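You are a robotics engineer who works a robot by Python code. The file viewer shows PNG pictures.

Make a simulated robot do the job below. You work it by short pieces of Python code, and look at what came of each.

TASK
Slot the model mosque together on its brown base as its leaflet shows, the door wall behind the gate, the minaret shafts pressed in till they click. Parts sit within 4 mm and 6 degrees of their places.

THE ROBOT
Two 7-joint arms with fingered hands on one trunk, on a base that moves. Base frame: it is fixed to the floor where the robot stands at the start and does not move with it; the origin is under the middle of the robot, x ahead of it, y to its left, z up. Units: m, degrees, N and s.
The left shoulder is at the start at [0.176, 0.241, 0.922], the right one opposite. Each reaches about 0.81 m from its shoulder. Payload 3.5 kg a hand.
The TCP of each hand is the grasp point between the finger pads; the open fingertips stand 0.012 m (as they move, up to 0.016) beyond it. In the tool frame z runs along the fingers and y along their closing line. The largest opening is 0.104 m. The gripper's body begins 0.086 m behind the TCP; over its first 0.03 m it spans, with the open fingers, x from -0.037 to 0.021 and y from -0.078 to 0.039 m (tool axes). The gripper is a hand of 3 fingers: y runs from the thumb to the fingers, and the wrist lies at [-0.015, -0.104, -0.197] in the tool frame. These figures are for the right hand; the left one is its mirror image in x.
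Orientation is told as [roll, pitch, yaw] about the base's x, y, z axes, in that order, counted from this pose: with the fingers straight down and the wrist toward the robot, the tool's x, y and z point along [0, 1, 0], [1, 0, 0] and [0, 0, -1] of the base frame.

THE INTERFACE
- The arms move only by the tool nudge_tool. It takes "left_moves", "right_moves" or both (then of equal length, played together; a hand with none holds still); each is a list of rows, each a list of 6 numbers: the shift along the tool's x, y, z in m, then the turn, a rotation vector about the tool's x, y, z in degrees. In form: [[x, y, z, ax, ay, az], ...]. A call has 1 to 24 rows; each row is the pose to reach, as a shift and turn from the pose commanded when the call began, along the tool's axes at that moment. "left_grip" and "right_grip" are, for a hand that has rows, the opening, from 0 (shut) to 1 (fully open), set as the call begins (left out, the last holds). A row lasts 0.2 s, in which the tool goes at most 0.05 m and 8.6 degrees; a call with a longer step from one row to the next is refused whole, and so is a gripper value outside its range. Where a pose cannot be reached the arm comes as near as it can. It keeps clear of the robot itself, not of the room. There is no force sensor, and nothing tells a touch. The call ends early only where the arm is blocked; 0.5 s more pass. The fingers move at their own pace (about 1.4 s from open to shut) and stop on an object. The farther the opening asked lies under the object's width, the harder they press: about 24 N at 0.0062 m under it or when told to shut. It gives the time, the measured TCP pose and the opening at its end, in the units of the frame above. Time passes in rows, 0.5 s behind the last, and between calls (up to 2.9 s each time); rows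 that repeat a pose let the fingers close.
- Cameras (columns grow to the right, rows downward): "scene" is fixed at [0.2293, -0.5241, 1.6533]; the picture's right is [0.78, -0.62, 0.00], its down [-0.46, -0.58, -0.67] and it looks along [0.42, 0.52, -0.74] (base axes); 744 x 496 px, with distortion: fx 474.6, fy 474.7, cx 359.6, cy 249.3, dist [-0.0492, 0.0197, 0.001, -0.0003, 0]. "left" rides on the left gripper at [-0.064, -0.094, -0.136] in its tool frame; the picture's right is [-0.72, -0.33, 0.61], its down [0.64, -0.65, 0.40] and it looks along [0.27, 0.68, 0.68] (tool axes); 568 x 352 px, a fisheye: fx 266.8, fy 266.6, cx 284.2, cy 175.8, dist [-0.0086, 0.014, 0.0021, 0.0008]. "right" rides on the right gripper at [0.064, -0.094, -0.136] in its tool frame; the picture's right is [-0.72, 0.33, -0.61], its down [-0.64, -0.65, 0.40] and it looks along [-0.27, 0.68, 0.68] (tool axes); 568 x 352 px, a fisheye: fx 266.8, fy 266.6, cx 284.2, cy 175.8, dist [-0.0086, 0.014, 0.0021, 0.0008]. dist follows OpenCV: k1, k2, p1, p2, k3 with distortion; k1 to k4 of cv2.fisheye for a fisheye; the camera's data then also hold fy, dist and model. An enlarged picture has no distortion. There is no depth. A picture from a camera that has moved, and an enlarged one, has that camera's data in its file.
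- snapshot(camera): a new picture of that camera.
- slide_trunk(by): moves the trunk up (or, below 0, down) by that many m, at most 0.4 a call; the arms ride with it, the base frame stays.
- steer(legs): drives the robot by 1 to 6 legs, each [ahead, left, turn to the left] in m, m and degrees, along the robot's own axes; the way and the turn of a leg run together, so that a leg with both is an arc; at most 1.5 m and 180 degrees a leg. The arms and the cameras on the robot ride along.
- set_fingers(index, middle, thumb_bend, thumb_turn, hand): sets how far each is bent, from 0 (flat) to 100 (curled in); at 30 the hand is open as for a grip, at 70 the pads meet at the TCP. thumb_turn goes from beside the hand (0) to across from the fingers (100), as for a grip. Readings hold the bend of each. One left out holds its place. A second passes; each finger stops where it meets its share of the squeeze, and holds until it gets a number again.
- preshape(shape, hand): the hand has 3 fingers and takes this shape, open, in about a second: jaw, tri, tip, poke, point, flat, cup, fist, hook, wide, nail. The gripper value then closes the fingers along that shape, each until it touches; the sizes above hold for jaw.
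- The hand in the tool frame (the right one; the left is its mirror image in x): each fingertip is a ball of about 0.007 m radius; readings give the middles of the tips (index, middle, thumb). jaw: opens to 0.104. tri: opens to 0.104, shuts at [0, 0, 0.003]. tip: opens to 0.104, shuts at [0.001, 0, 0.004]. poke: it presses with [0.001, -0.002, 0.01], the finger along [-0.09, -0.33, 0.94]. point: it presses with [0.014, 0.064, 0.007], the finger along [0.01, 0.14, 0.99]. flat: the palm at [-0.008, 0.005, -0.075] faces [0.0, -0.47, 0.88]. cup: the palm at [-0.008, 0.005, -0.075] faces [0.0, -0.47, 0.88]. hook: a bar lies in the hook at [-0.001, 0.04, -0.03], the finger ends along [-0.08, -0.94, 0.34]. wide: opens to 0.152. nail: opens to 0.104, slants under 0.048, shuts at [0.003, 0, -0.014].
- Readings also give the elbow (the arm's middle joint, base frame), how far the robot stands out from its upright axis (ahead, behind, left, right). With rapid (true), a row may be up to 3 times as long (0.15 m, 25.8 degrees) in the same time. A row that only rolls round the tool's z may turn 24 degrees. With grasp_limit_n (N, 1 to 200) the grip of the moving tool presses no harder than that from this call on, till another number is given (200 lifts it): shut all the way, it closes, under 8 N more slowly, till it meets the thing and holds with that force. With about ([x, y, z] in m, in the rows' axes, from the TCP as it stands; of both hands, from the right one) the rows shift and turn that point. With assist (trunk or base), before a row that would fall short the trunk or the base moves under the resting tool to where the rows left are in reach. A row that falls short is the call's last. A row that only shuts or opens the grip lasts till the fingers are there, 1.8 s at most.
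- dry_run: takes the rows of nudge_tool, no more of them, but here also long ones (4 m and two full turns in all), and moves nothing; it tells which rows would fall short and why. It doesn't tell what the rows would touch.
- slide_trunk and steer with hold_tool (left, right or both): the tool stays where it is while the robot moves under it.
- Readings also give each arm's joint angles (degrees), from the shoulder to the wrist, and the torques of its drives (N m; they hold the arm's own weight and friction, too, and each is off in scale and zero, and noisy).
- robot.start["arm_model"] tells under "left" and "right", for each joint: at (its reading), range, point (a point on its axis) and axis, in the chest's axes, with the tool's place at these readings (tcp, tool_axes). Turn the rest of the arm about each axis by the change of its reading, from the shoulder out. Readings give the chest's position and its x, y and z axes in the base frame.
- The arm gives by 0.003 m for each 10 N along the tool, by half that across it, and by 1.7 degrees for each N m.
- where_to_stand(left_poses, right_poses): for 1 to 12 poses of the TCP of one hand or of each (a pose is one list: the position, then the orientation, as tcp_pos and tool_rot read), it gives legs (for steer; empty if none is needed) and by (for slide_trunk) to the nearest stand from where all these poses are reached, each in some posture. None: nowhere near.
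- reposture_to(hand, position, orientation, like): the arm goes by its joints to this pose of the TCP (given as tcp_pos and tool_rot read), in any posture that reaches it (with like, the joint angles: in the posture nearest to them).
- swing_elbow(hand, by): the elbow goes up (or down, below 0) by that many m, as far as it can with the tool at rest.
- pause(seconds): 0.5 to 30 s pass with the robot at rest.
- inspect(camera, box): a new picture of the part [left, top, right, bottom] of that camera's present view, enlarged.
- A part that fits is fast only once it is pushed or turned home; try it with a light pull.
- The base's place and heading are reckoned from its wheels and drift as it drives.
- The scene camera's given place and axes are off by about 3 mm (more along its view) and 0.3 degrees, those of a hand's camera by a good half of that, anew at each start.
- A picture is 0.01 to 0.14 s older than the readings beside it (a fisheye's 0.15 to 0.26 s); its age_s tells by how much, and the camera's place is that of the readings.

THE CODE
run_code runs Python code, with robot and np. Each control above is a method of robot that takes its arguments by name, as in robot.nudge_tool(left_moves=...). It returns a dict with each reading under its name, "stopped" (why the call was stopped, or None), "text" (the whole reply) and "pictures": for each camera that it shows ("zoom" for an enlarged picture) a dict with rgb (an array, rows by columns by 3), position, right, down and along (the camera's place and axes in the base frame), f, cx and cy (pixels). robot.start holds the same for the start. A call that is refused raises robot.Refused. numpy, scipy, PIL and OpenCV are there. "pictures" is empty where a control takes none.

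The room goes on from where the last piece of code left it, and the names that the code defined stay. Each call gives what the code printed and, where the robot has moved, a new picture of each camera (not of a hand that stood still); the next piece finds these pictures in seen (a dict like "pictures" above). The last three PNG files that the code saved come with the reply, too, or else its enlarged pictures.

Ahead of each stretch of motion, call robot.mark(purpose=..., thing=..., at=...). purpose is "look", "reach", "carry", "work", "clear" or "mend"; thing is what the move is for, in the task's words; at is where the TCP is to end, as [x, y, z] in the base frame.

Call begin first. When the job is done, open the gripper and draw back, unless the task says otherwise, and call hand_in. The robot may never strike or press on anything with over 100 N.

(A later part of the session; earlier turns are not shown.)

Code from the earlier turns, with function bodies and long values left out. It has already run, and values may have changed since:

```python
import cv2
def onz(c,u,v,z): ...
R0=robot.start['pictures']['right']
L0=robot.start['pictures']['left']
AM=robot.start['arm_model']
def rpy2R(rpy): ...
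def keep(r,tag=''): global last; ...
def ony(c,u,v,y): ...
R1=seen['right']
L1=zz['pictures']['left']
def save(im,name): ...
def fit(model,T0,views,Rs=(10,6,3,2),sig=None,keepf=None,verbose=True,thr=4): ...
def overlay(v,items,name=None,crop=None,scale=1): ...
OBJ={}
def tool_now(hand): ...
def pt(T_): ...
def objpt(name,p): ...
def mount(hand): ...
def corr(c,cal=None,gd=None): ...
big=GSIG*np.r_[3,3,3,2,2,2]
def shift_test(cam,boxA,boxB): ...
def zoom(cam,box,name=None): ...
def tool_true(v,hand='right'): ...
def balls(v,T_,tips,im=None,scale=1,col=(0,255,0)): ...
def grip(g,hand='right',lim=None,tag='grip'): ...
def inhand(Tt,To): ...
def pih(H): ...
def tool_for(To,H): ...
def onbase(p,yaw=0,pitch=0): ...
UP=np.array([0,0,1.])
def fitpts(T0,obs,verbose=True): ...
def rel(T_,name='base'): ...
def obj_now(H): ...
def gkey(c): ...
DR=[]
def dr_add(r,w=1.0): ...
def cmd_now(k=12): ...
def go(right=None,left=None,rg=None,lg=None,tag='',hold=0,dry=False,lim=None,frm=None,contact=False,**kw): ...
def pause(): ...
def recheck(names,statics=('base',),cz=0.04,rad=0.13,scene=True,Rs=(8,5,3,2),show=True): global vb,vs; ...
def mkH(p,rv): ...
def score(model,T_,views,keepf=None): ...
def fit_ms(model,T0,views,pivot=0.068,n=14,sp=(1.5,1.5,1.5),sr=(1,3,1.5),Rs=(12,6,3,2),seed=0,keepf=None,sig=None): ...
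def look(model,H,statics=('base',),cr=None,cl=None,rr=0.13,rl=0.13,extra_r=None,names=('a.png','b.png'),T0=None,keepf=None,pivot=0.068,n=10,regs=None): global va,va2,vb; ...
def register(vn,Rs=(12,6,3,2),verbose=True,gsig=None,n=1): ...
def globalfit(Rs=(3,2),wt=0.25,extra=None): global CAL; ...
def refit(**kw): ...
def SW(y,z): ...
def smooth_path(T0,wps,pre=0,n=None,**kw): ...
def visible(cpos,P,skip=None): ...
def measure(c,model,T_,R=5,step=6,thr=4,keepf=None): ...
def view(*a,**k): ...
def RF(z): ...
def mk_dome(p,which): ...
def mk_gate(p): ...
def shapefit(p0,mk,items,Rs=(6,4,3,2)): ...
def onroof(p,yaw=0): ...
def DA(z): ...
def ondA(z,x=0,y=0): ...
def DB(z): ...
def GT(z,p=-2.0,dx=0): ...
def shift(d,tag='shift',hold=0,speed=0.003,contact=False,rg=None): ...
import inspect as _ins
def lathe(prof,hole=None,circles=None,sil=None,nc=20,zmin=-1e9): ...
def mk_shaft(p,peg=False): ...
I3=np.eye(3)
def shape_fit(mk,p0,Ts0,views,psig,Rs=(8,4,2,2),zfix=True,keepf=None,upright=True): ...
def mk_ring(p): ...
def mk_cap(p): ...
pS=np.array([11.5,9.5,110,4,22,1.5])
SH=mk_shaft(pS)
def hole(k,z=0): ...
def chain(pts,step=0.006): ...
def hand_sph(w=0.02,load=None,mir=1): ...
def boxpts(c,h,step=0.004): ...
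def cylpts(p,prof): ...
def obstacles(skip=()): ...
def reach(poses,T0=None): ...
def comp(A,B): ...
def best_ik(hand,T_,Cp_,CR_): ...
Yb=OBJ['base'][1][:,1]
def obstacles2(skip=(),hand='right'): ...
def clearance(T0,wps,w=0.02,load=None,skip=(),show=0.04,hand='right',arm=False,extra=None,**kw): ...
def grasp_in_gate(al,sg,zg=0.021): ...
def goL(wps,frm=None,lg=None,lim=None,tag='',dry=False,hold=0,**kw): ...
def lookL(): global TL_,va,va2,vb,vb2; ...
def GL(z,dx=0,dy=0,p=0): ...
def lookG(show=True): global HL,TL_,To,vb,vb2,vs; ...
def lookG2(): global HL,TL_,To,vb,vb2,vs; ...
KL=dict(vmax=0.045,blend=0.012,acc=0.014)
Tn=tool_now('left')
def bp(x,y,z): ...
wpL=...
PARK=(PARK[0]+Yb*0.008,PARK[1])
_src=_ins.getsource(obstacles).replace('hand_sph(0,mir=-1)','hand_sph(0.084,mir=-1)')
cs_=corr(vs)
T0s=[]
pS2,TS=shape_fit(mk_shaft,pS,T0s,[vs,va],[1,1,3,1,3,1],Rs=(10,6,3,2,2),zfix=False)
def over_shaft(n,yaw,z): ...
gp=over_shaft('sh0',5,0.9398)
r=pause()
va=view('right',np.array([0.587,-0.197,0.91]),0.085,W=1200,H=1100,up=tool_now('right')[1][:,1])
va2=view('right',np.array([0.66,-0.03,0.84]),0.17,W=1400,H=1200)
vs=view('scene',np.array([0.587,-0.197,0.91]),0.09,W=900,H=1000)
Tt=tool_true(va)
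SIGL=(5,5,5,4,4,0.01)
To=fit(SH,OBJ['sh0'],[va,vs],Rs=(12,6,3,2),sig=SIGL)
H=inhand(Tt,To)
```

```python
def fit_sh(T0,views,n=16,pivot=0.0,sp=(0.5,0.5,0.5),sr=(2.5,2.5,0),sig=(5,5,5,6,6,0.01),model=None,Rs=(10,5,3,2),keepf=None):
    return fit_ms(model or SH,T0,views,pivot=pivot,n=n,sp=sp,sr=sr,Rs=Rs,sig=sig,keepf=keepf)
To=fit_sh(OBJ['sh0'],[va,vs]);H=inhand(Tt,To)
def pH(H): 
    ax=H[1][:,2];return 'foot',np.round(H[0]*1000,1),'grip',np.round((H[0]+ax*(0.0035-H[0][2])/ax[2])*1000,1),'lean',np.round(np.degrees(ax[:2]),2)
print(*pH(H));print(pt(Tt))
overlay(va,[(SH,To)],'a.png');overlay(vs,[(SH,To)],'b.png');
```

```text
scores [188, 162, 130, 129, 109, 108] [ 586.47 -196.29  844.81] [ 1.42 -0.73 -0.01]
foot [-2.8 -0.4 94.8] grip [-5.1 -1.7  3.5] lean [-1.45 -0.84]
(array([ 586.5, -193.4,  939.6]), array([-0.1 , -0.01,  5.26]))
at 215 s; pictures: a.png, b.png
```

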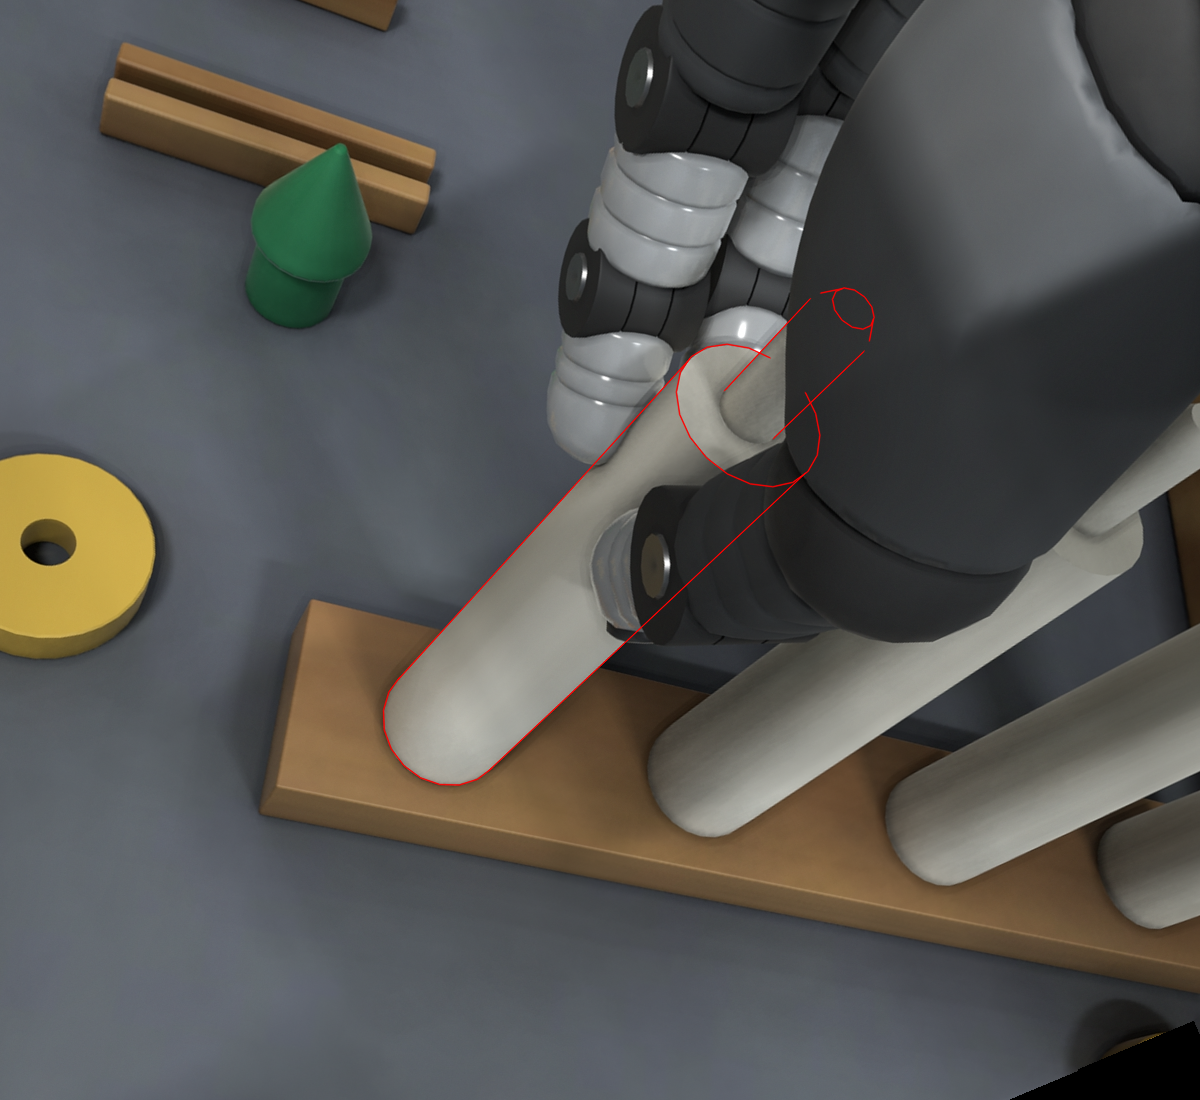

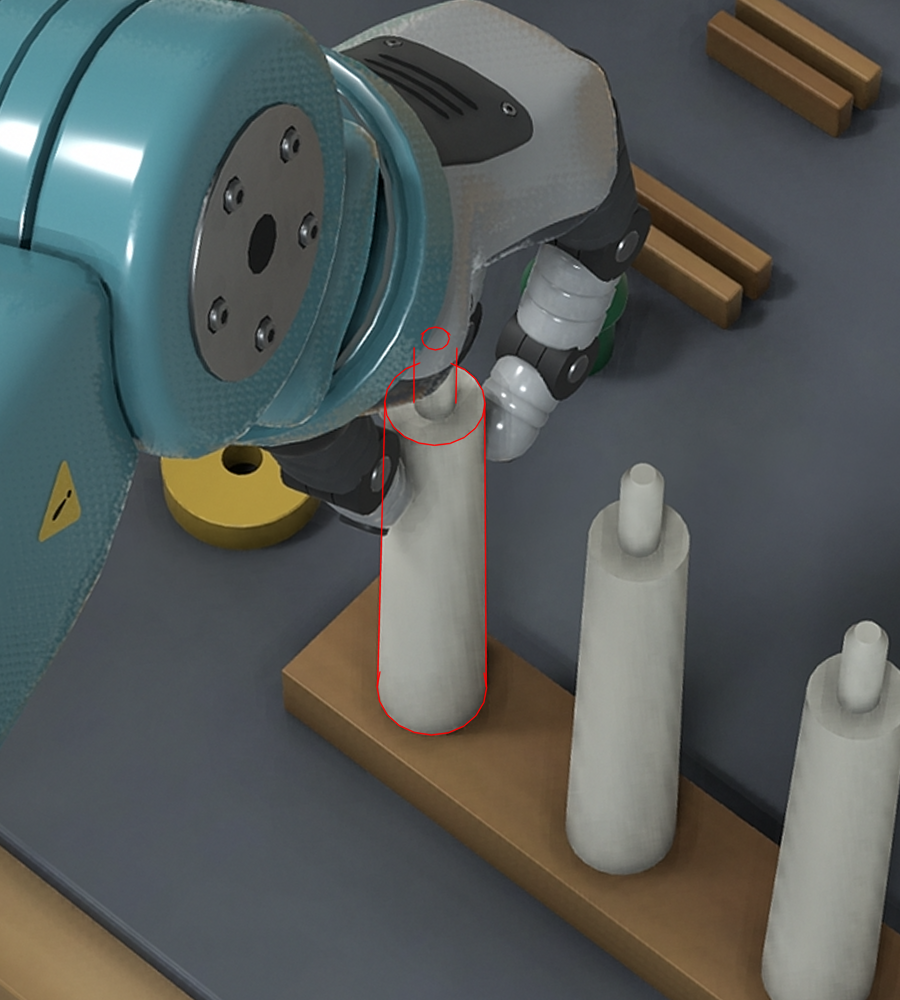

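```python
robot.mark(purpose='carry',thing='minaret shaft',at=[float(x) for x in hole('A',0.095)])
r=go(right=[(Tt[0]+To[1][:,2]*0.012+Tt[1]@[0.0008,0.0004,0],Tt[1],0.006),(Tt[0]+UP*0.04+Tt[1]@[0.0008,0.0004,0],Tt[1],0.015)],frm=Tt,tag='lift sh0',acc=0.005,blend=0.004)
print(r['right_fingertips']);r=pause();print(r['right_fingertips'],r['right_width'],r['right_bend'])
Te=obj_now(H)
va=view('right',Te[0]+UP*0.06,0.085,W=1200,H=1100,up=tool_now('right')[1][:,1])
va2=view('right',np.array([0.66,-0.03,0.84]),0.17,W=1400,H=1200);register([(va2,['rg0','rg1','rg2','cp0','cp1','cp2','cp3'])],gsig=big,Rs=(8,4,2))
vs=view('scene',Te[0]+UP*0.03,0.09,W=900,H=1000)
Tt=tool_true(va);To=fit_sh(comp(Tt,H),[va,vs],pivot=0.09);H=inhand(Tt,To);print(*pH(H))
overlay(va,[(SH,To)],'a.png');overlay(vs,[(SH,To)],'b.png');
vb=view('left',Te[0]+UP*0.01,0.05,W=700,H=700,name='c.png')
```

```text
right t 217.1 rows 6 at [ 586.2 -194.   979.1] [-0.08  0.02  5.32] err [ 0.6 -2.6 -0. ] [-0.05 -0.01  0.04] w 0.0 q [117.2, 118.1, -111.4, 128.3, 71.4, -57.5, 15.3] tq [1.0, -4.21, 5.22, 1.08, -0.06, 0.58, 0.15]
[[0.0063, 0.0044, 0.0043], [-0.0108, 0.0056, 0.0045], [-0.0015, -0.0075, 0.0036]]
[[0.006, 0.0026, 0.0029], [-0.0111, 0.0032, 0.0029], [-0.0023, -0.0025, 0.0004]] 0.0 [71.0, 71.0, 71.0, 100.0]
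reg ('right', 218.8) [-0.34  1.27 -0.02] [-0.056 -0.054 -0.044] 324
scores [39, 36, 35, 35, 32, 32] [ 577.61 -197.66  882.27] [0.75 4.1  0.07]
foot [-3.7 -8.6 97. ] grip [-5.7 -2.   3.5] lean [-1.25  4.04]
at 219 s; pictures: scene, right, a.png, b.png, c.png
```

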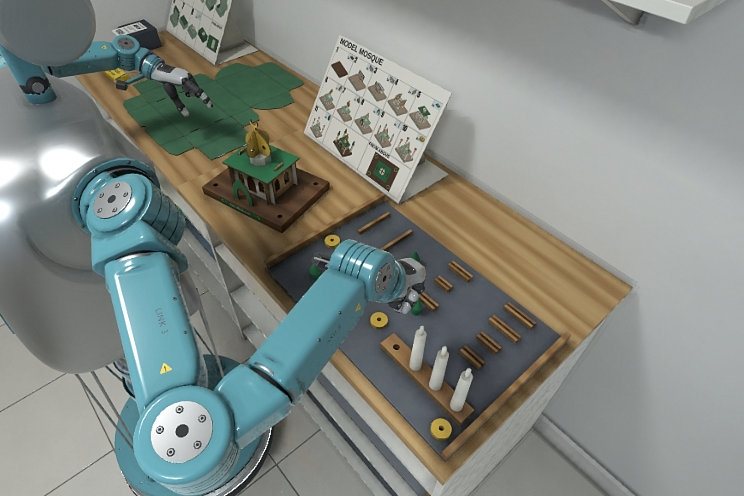

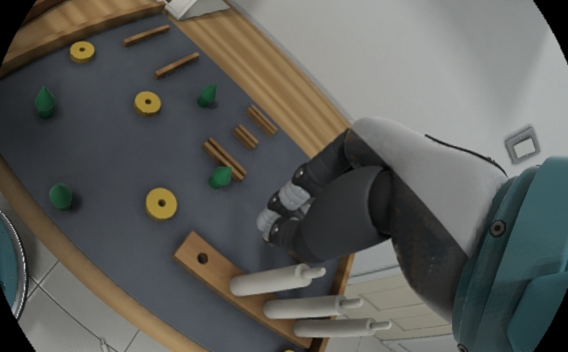

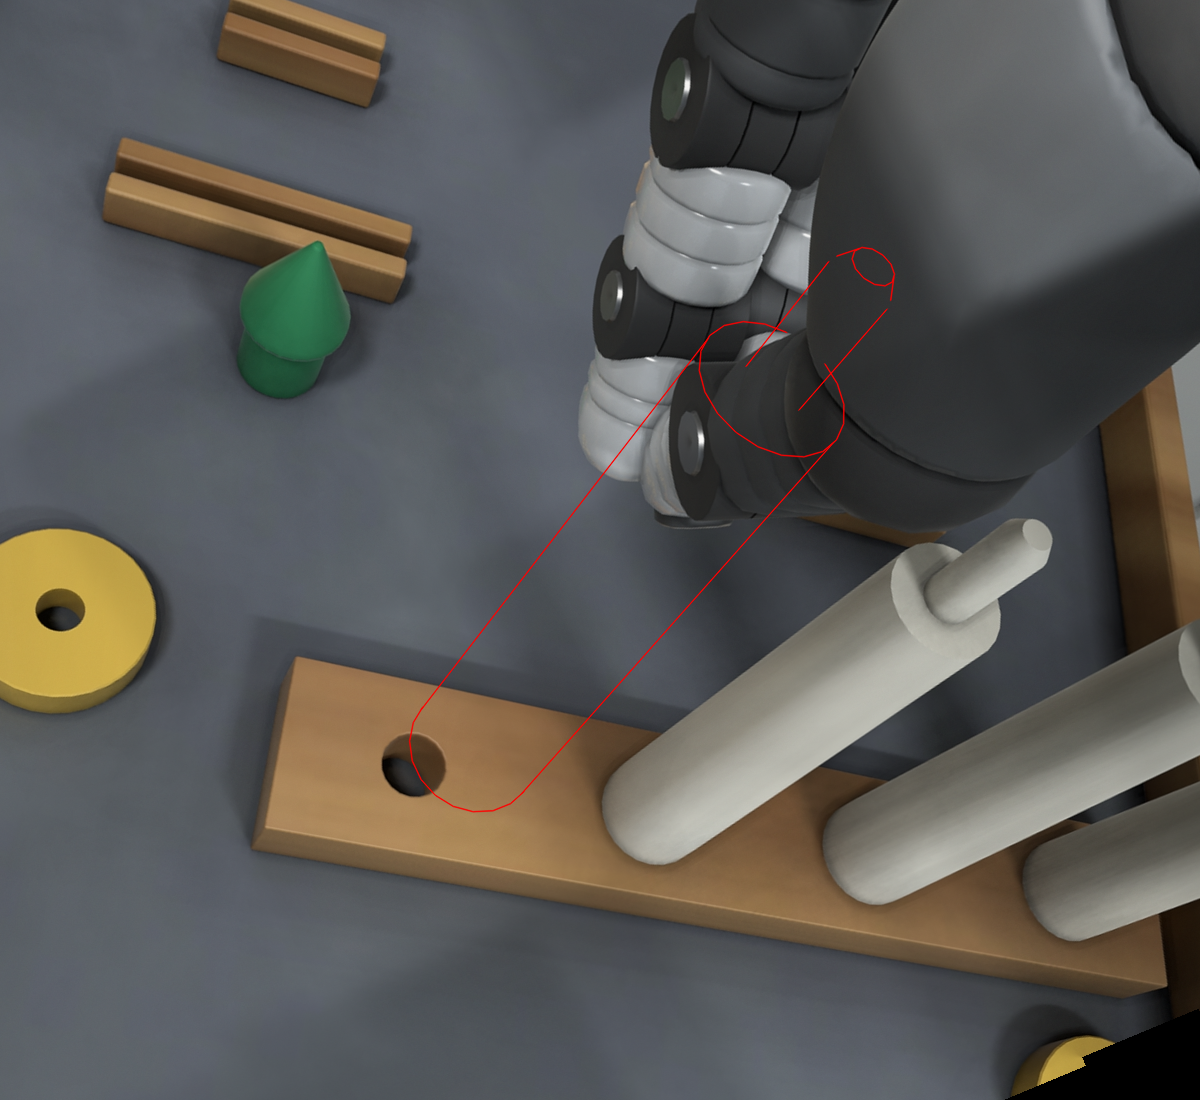

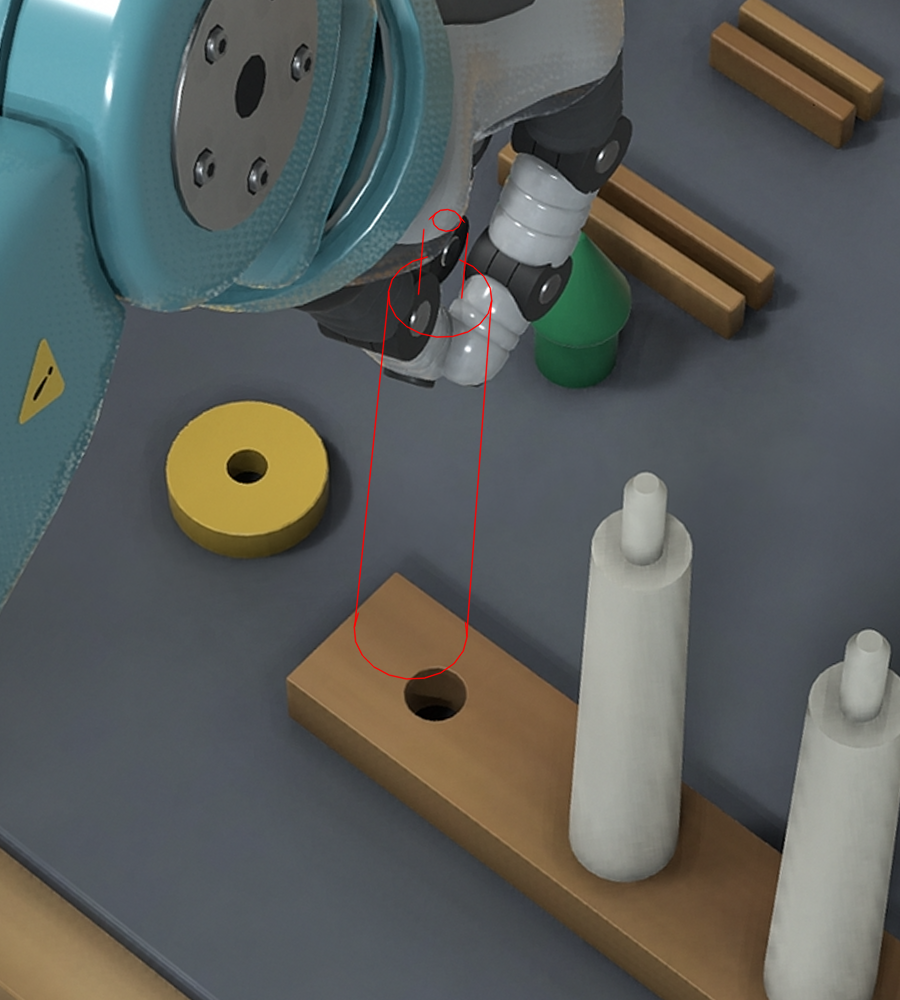

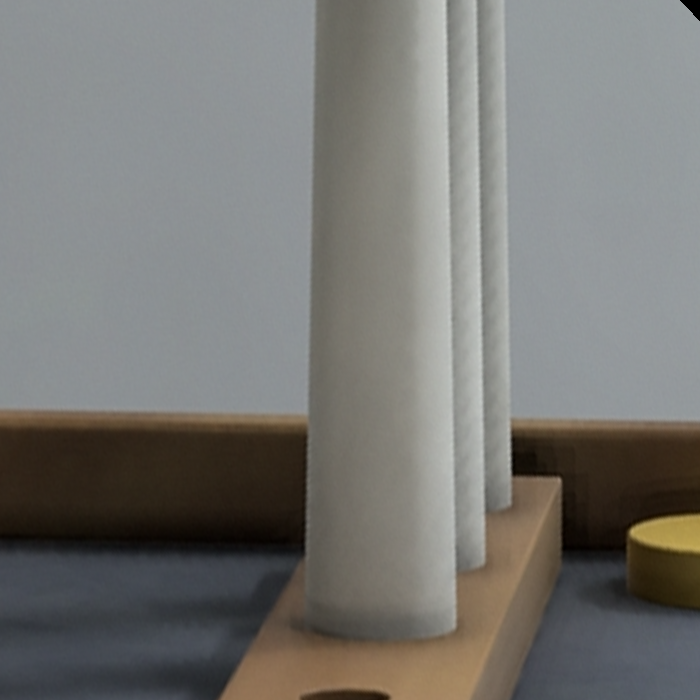

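```python
c=robot.snapshot(camera='right')['pictures']['right'];c['cam']='right'
Pf=onz(c,103,345,0.01);print(Pf)
va=view('right',Pf,0.35,W=1100,H=1000,name='a.png',up=(1,0,0))
vs=view('scene',np.array([0.45,-0.1,0.2]),0.55,W=1300,H=1100,name='b.png')
```

```text
[ 0.3431 -0.2567  0.01  ]
at 219 s; pictures: a.png, b.png
```

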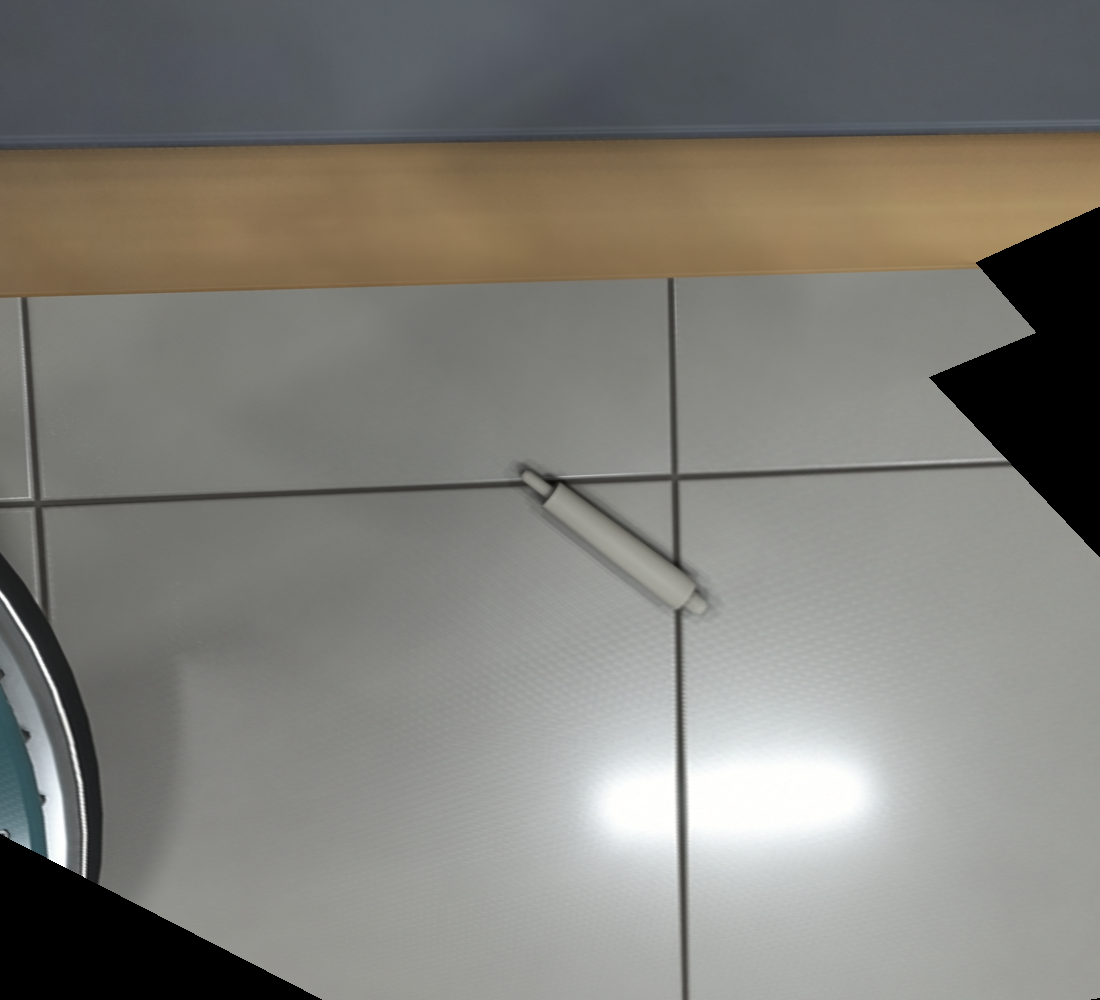

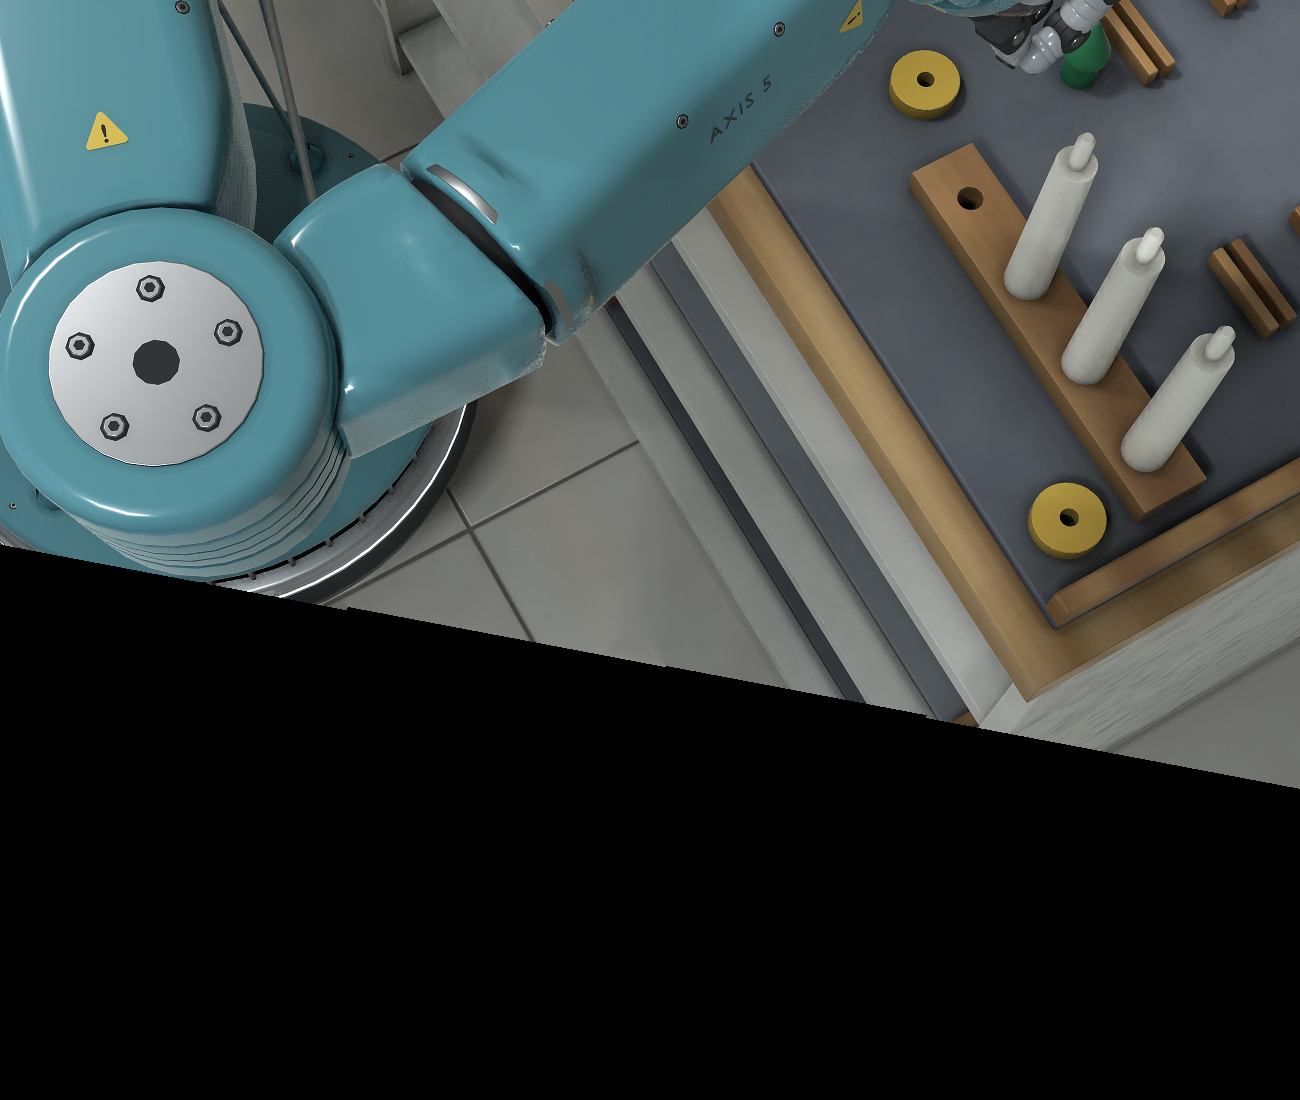

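```python
ca=corr(va);pA=onz(ca,552,492,0.0095);pB=onz(ca,688,599,0.0115);print('shoulder end',pA,'foot end',pB,np.linalg.norm(pA-pB))
for z in(0.012,0.03,0.06,0.09,0.12,0.16,0.2):
    o=[]
    for pit in(0,15,28,40):
        for yaw in(0,-90):
            try:
                w=robot.where_to_stand(right_poses=[[0.15,-0.30,z,0,pit,yaw]]);o.append(w['text'].replace('\n',' ')[:60])
            except Exception as e: o.append(str(e)[:60])
    print(z,o)
print(AM['right'])
```

```text
shoulder end [ 0.3489 -0.2601  0.0095] foot end [ 0.2783 -0.3483  0.0115] 0.11307327357153113
0.012 ['legs: None by: None', 'legs: None by: None', 'legs: None by: None', 'legs: None by: None', 'legs: None by: None', 'legs: None by: None', 'legs: None by: None', 'legs: None by: None']
0.03 ['legs: None by: None', 'legs: None by: None', 'legs: None by: None', 'legs: None by: None', 'legs: None by: None', 'legs: None by: None', 'legs: None by: None', 'legs: None by: None']
0.06 ['legs: None by: None', 'legs: None by: None', 'legs: None by: None', 'legs: None by: None', 'legs: None by: None', 'legs: None by: None', 'legs: None by: None', 'legs: None by: None']
0.09 ['legs: None by: None', 'legs: None by: None', 'legs: None by: None', 'legs: None by: None', 'legs: None by: None', 'legs: None by: None', 'legs: None by: None', 'legs: None by: None']
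0.12 ['legs: None by: None', 'legs: None by: None', 'legs: None by: None', 'legs: None by: None', 'legs: None by: None', 'legs: None by: None', 'legs: None by: None', 'legs: None by: None']
0.16 ['legs: None by: None', 'legs: None by: None', 'legs: [[-0.3, -0.3, 0.0]] by: -0.3', 'legs: [[-0.225, -0.225, 0.0]] by: -0.3', 'legs: [[-0.225, -0.3, 0.0]] by: -0.3', 'legs: [[-0.225, -0.225, 0.0]] by: -0.3', 'legs: [[-0.225, -0.3, 0.0]] by: -0.3', 'legs: [[-0.3, -0.3, 0.0]] by: -0.3']
0.2 ['legs: [[-0.375, -0.3, 0.0]] by: -0.3', 'legs: [[-0.225, -0.15, 0.0]] by: -0.3', 'legs: [[-0.3, -0.3, 0.0]] by: -0.3', 'legs: [[-0.225, -0.225, 0.0]] by: -0.3', 'legs: [[-0.225, -0.3, 0.0]] by: -0.3', 'legs: [[-0.3, -0.3, 0.0]] by: -0.3', 'legs: [[-0.225, -0.3, 0.0]] by: -0.3', 'legs: [[-0.3, -0.3, 0.0]] by: -0.3']
{'at': [160.26, 42.87, -64.78, 112.78, -72.09, 115.16, -104.87], 'range': [[-66.0, 170.0], [-23.0, 147.0], [-147.0, 147.0], [2.0, 144.0], [-164.0, 164.0], [-115.0, 115.0], [-172.0, 172.0]], 'point': [[0.02, -0.1735, 0.0], [0.02, -0.2405, 0.0], [0.0424, -0.3021, 0.0624], [0.0891, -0.4267, 0.2288], [0.0691, -0.3594, 0.2908], [0.0172, -0.1938, 0.3664], [0.0663, -0.1938, 0.3415]], 'axis': [[0.0, -1.0, 0.0], [0.9413, 0.0, -0.3377], [0.2475, -0.6804, 0.6898], [-0.9494, -0.3122, 0.0326], [-0.2739, 0.8747, 0.3997], [-0.4379, 0.2566, -0.8616], [0.8915, 0.0001, -0.453]], 'slides': [False, False, False, False, False, False, False], 'tcp': [0.1977, -0.1787, 0.2351], 'tool_axes': [[-0.0002, 1.0, 0.0], [0.8983, 0.0002, 0.4394], [0.4394, 0.0, -0.8983]]}
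at 219 s; pictures: scene
```

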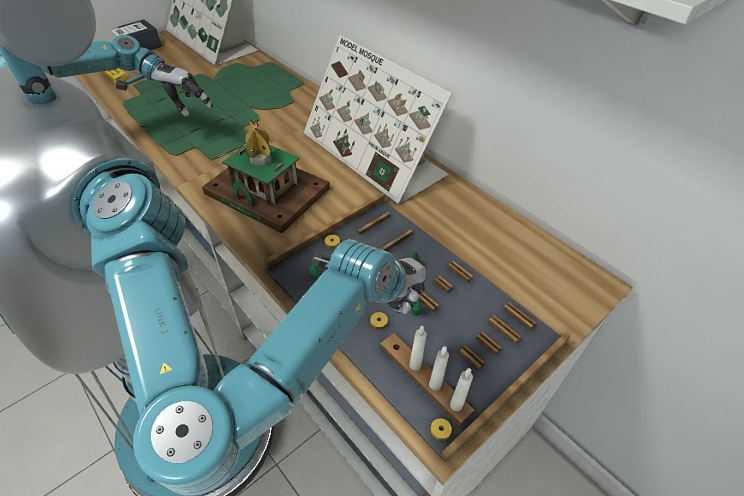

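```python
v1=view('scene',np.array([0.72,0.95,0.88]),0.45,W=1500,H=1000,name='a.png')
v2=view('scene',np.array([0.50,0.35,0.40]),0.55,W=1200,H=1200,name='b.png')
v3=view('scene',np.array([0.92,0.27,0.92]),0.25,W=1300,H=1100,name='c.png')
```

```text
at 219 s; pictures: a.png, b.png, c.png
```

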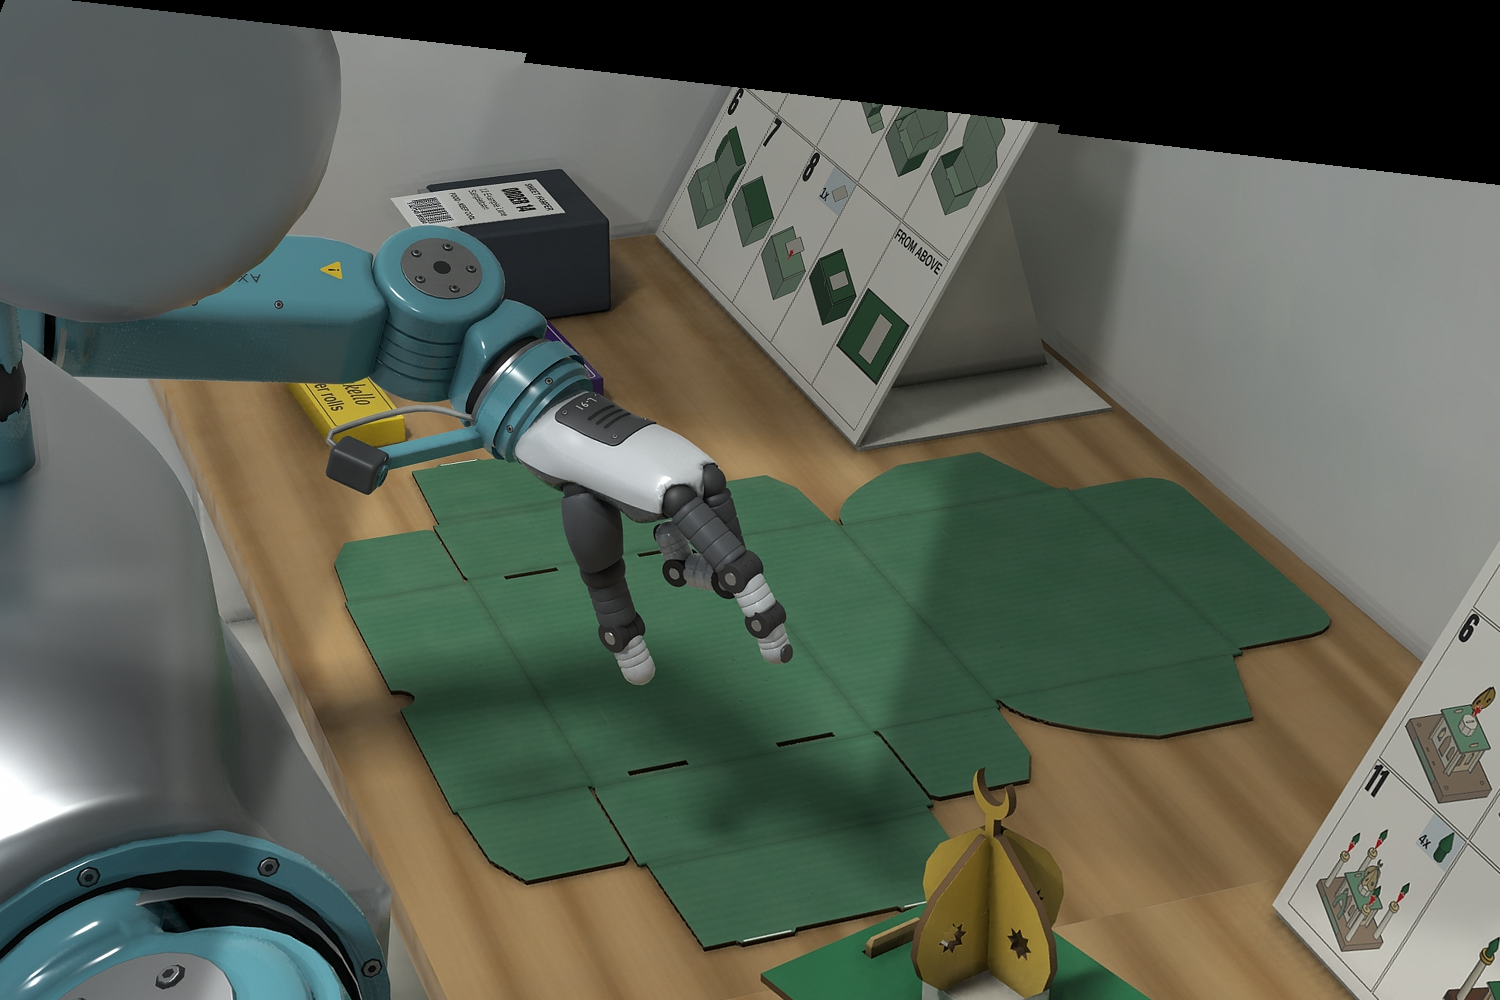

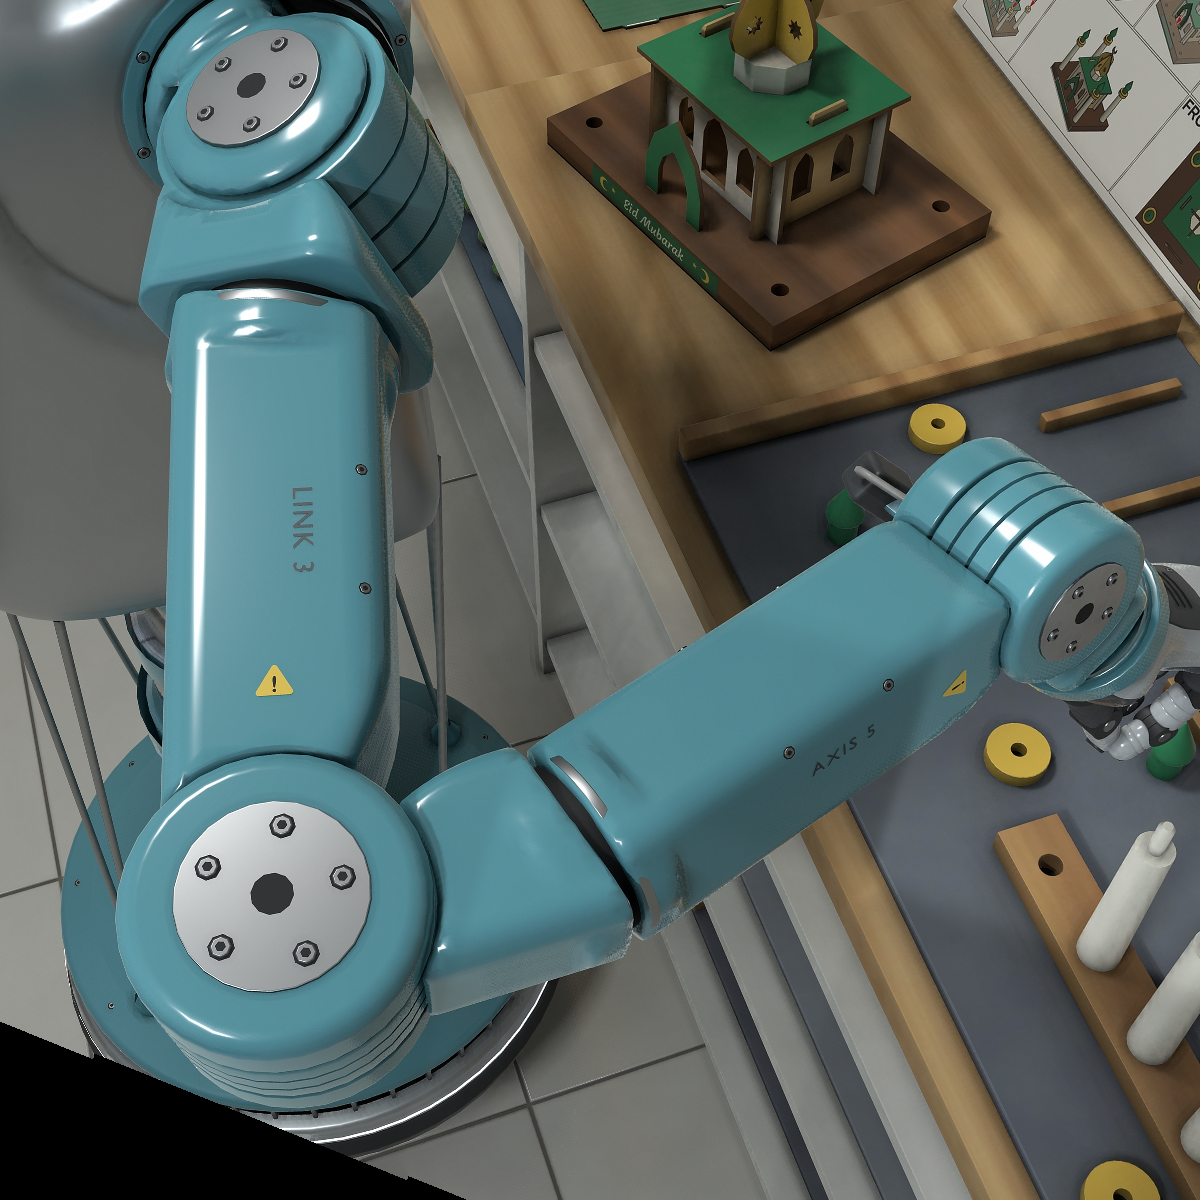

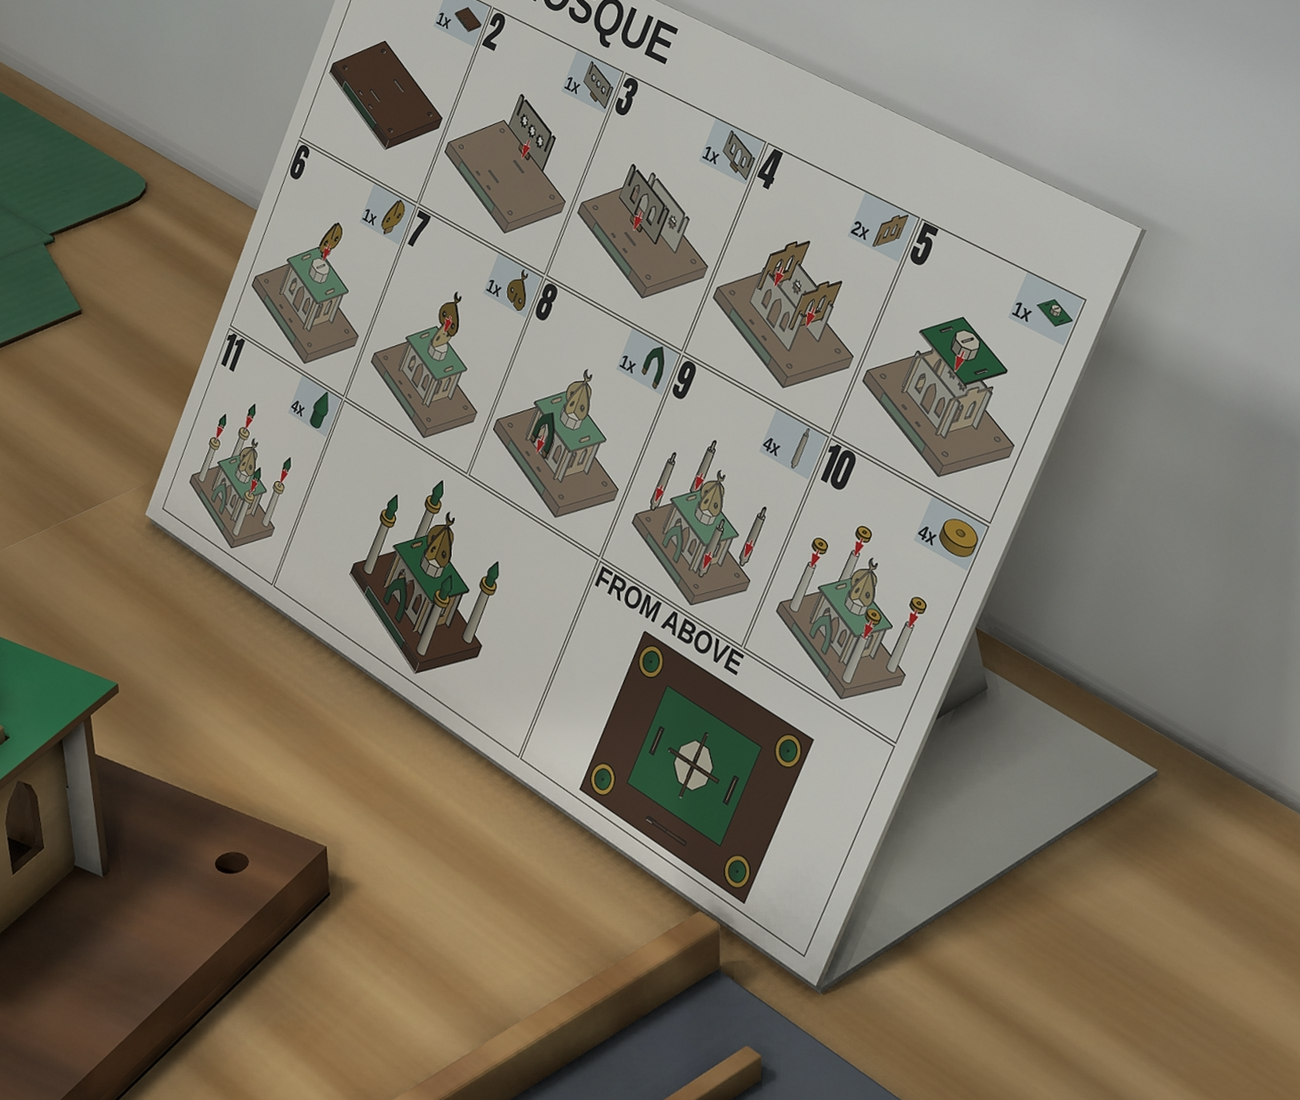

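```python
c2=corr(v2)
pf=onz(c2,545,673,0.0);print('panel foot',pf)
for nm,(u,w) in [('bottom shelf top',(548,641)),('bottom shelf under',(549,668)),('mid top',(541,506)),('mid under',(542,522)),('top',(535,340)),('top under',(536,356))]:
    print(nm,ony(c2,u,w,pf[1]-0.01))
print('counter edge',onz(c2,466,100,0.822),onz(c2,800,835,0.822))
vs=view('scene',np.array([0.50,-0.15,0.30]),0.40,W=1300,H=1000,name='a.png')
save(np.concatenate([cv2.resize(x['rgb'],(852,528)) for x in (R0,L0)],0),'b.png')
save(np.concatenate([cv2.resize(x['rgb'],(852,528)) for x in (R1,L1)],0),'c.png')
```

```text
panel foot [0.5057 0.5523 0.    ]
bottom shelf top [0.5083 0.5423 0.078 ]
bottom shelf under [0.5081 0.5423 0.0235]
mid top [0.5067 0.5423 0.3186]
mid under [0.507  0.5423 0.2926]
top [0.5075 0.5423 0.5545]
top under [0.5078 0.5423 0.5339]
counter edge [0.4618 0.549  0.822 ] [ 0.4729 -0.1291  0.822 ]
at 219 s; pictures: a.png, b.png, c.png
```

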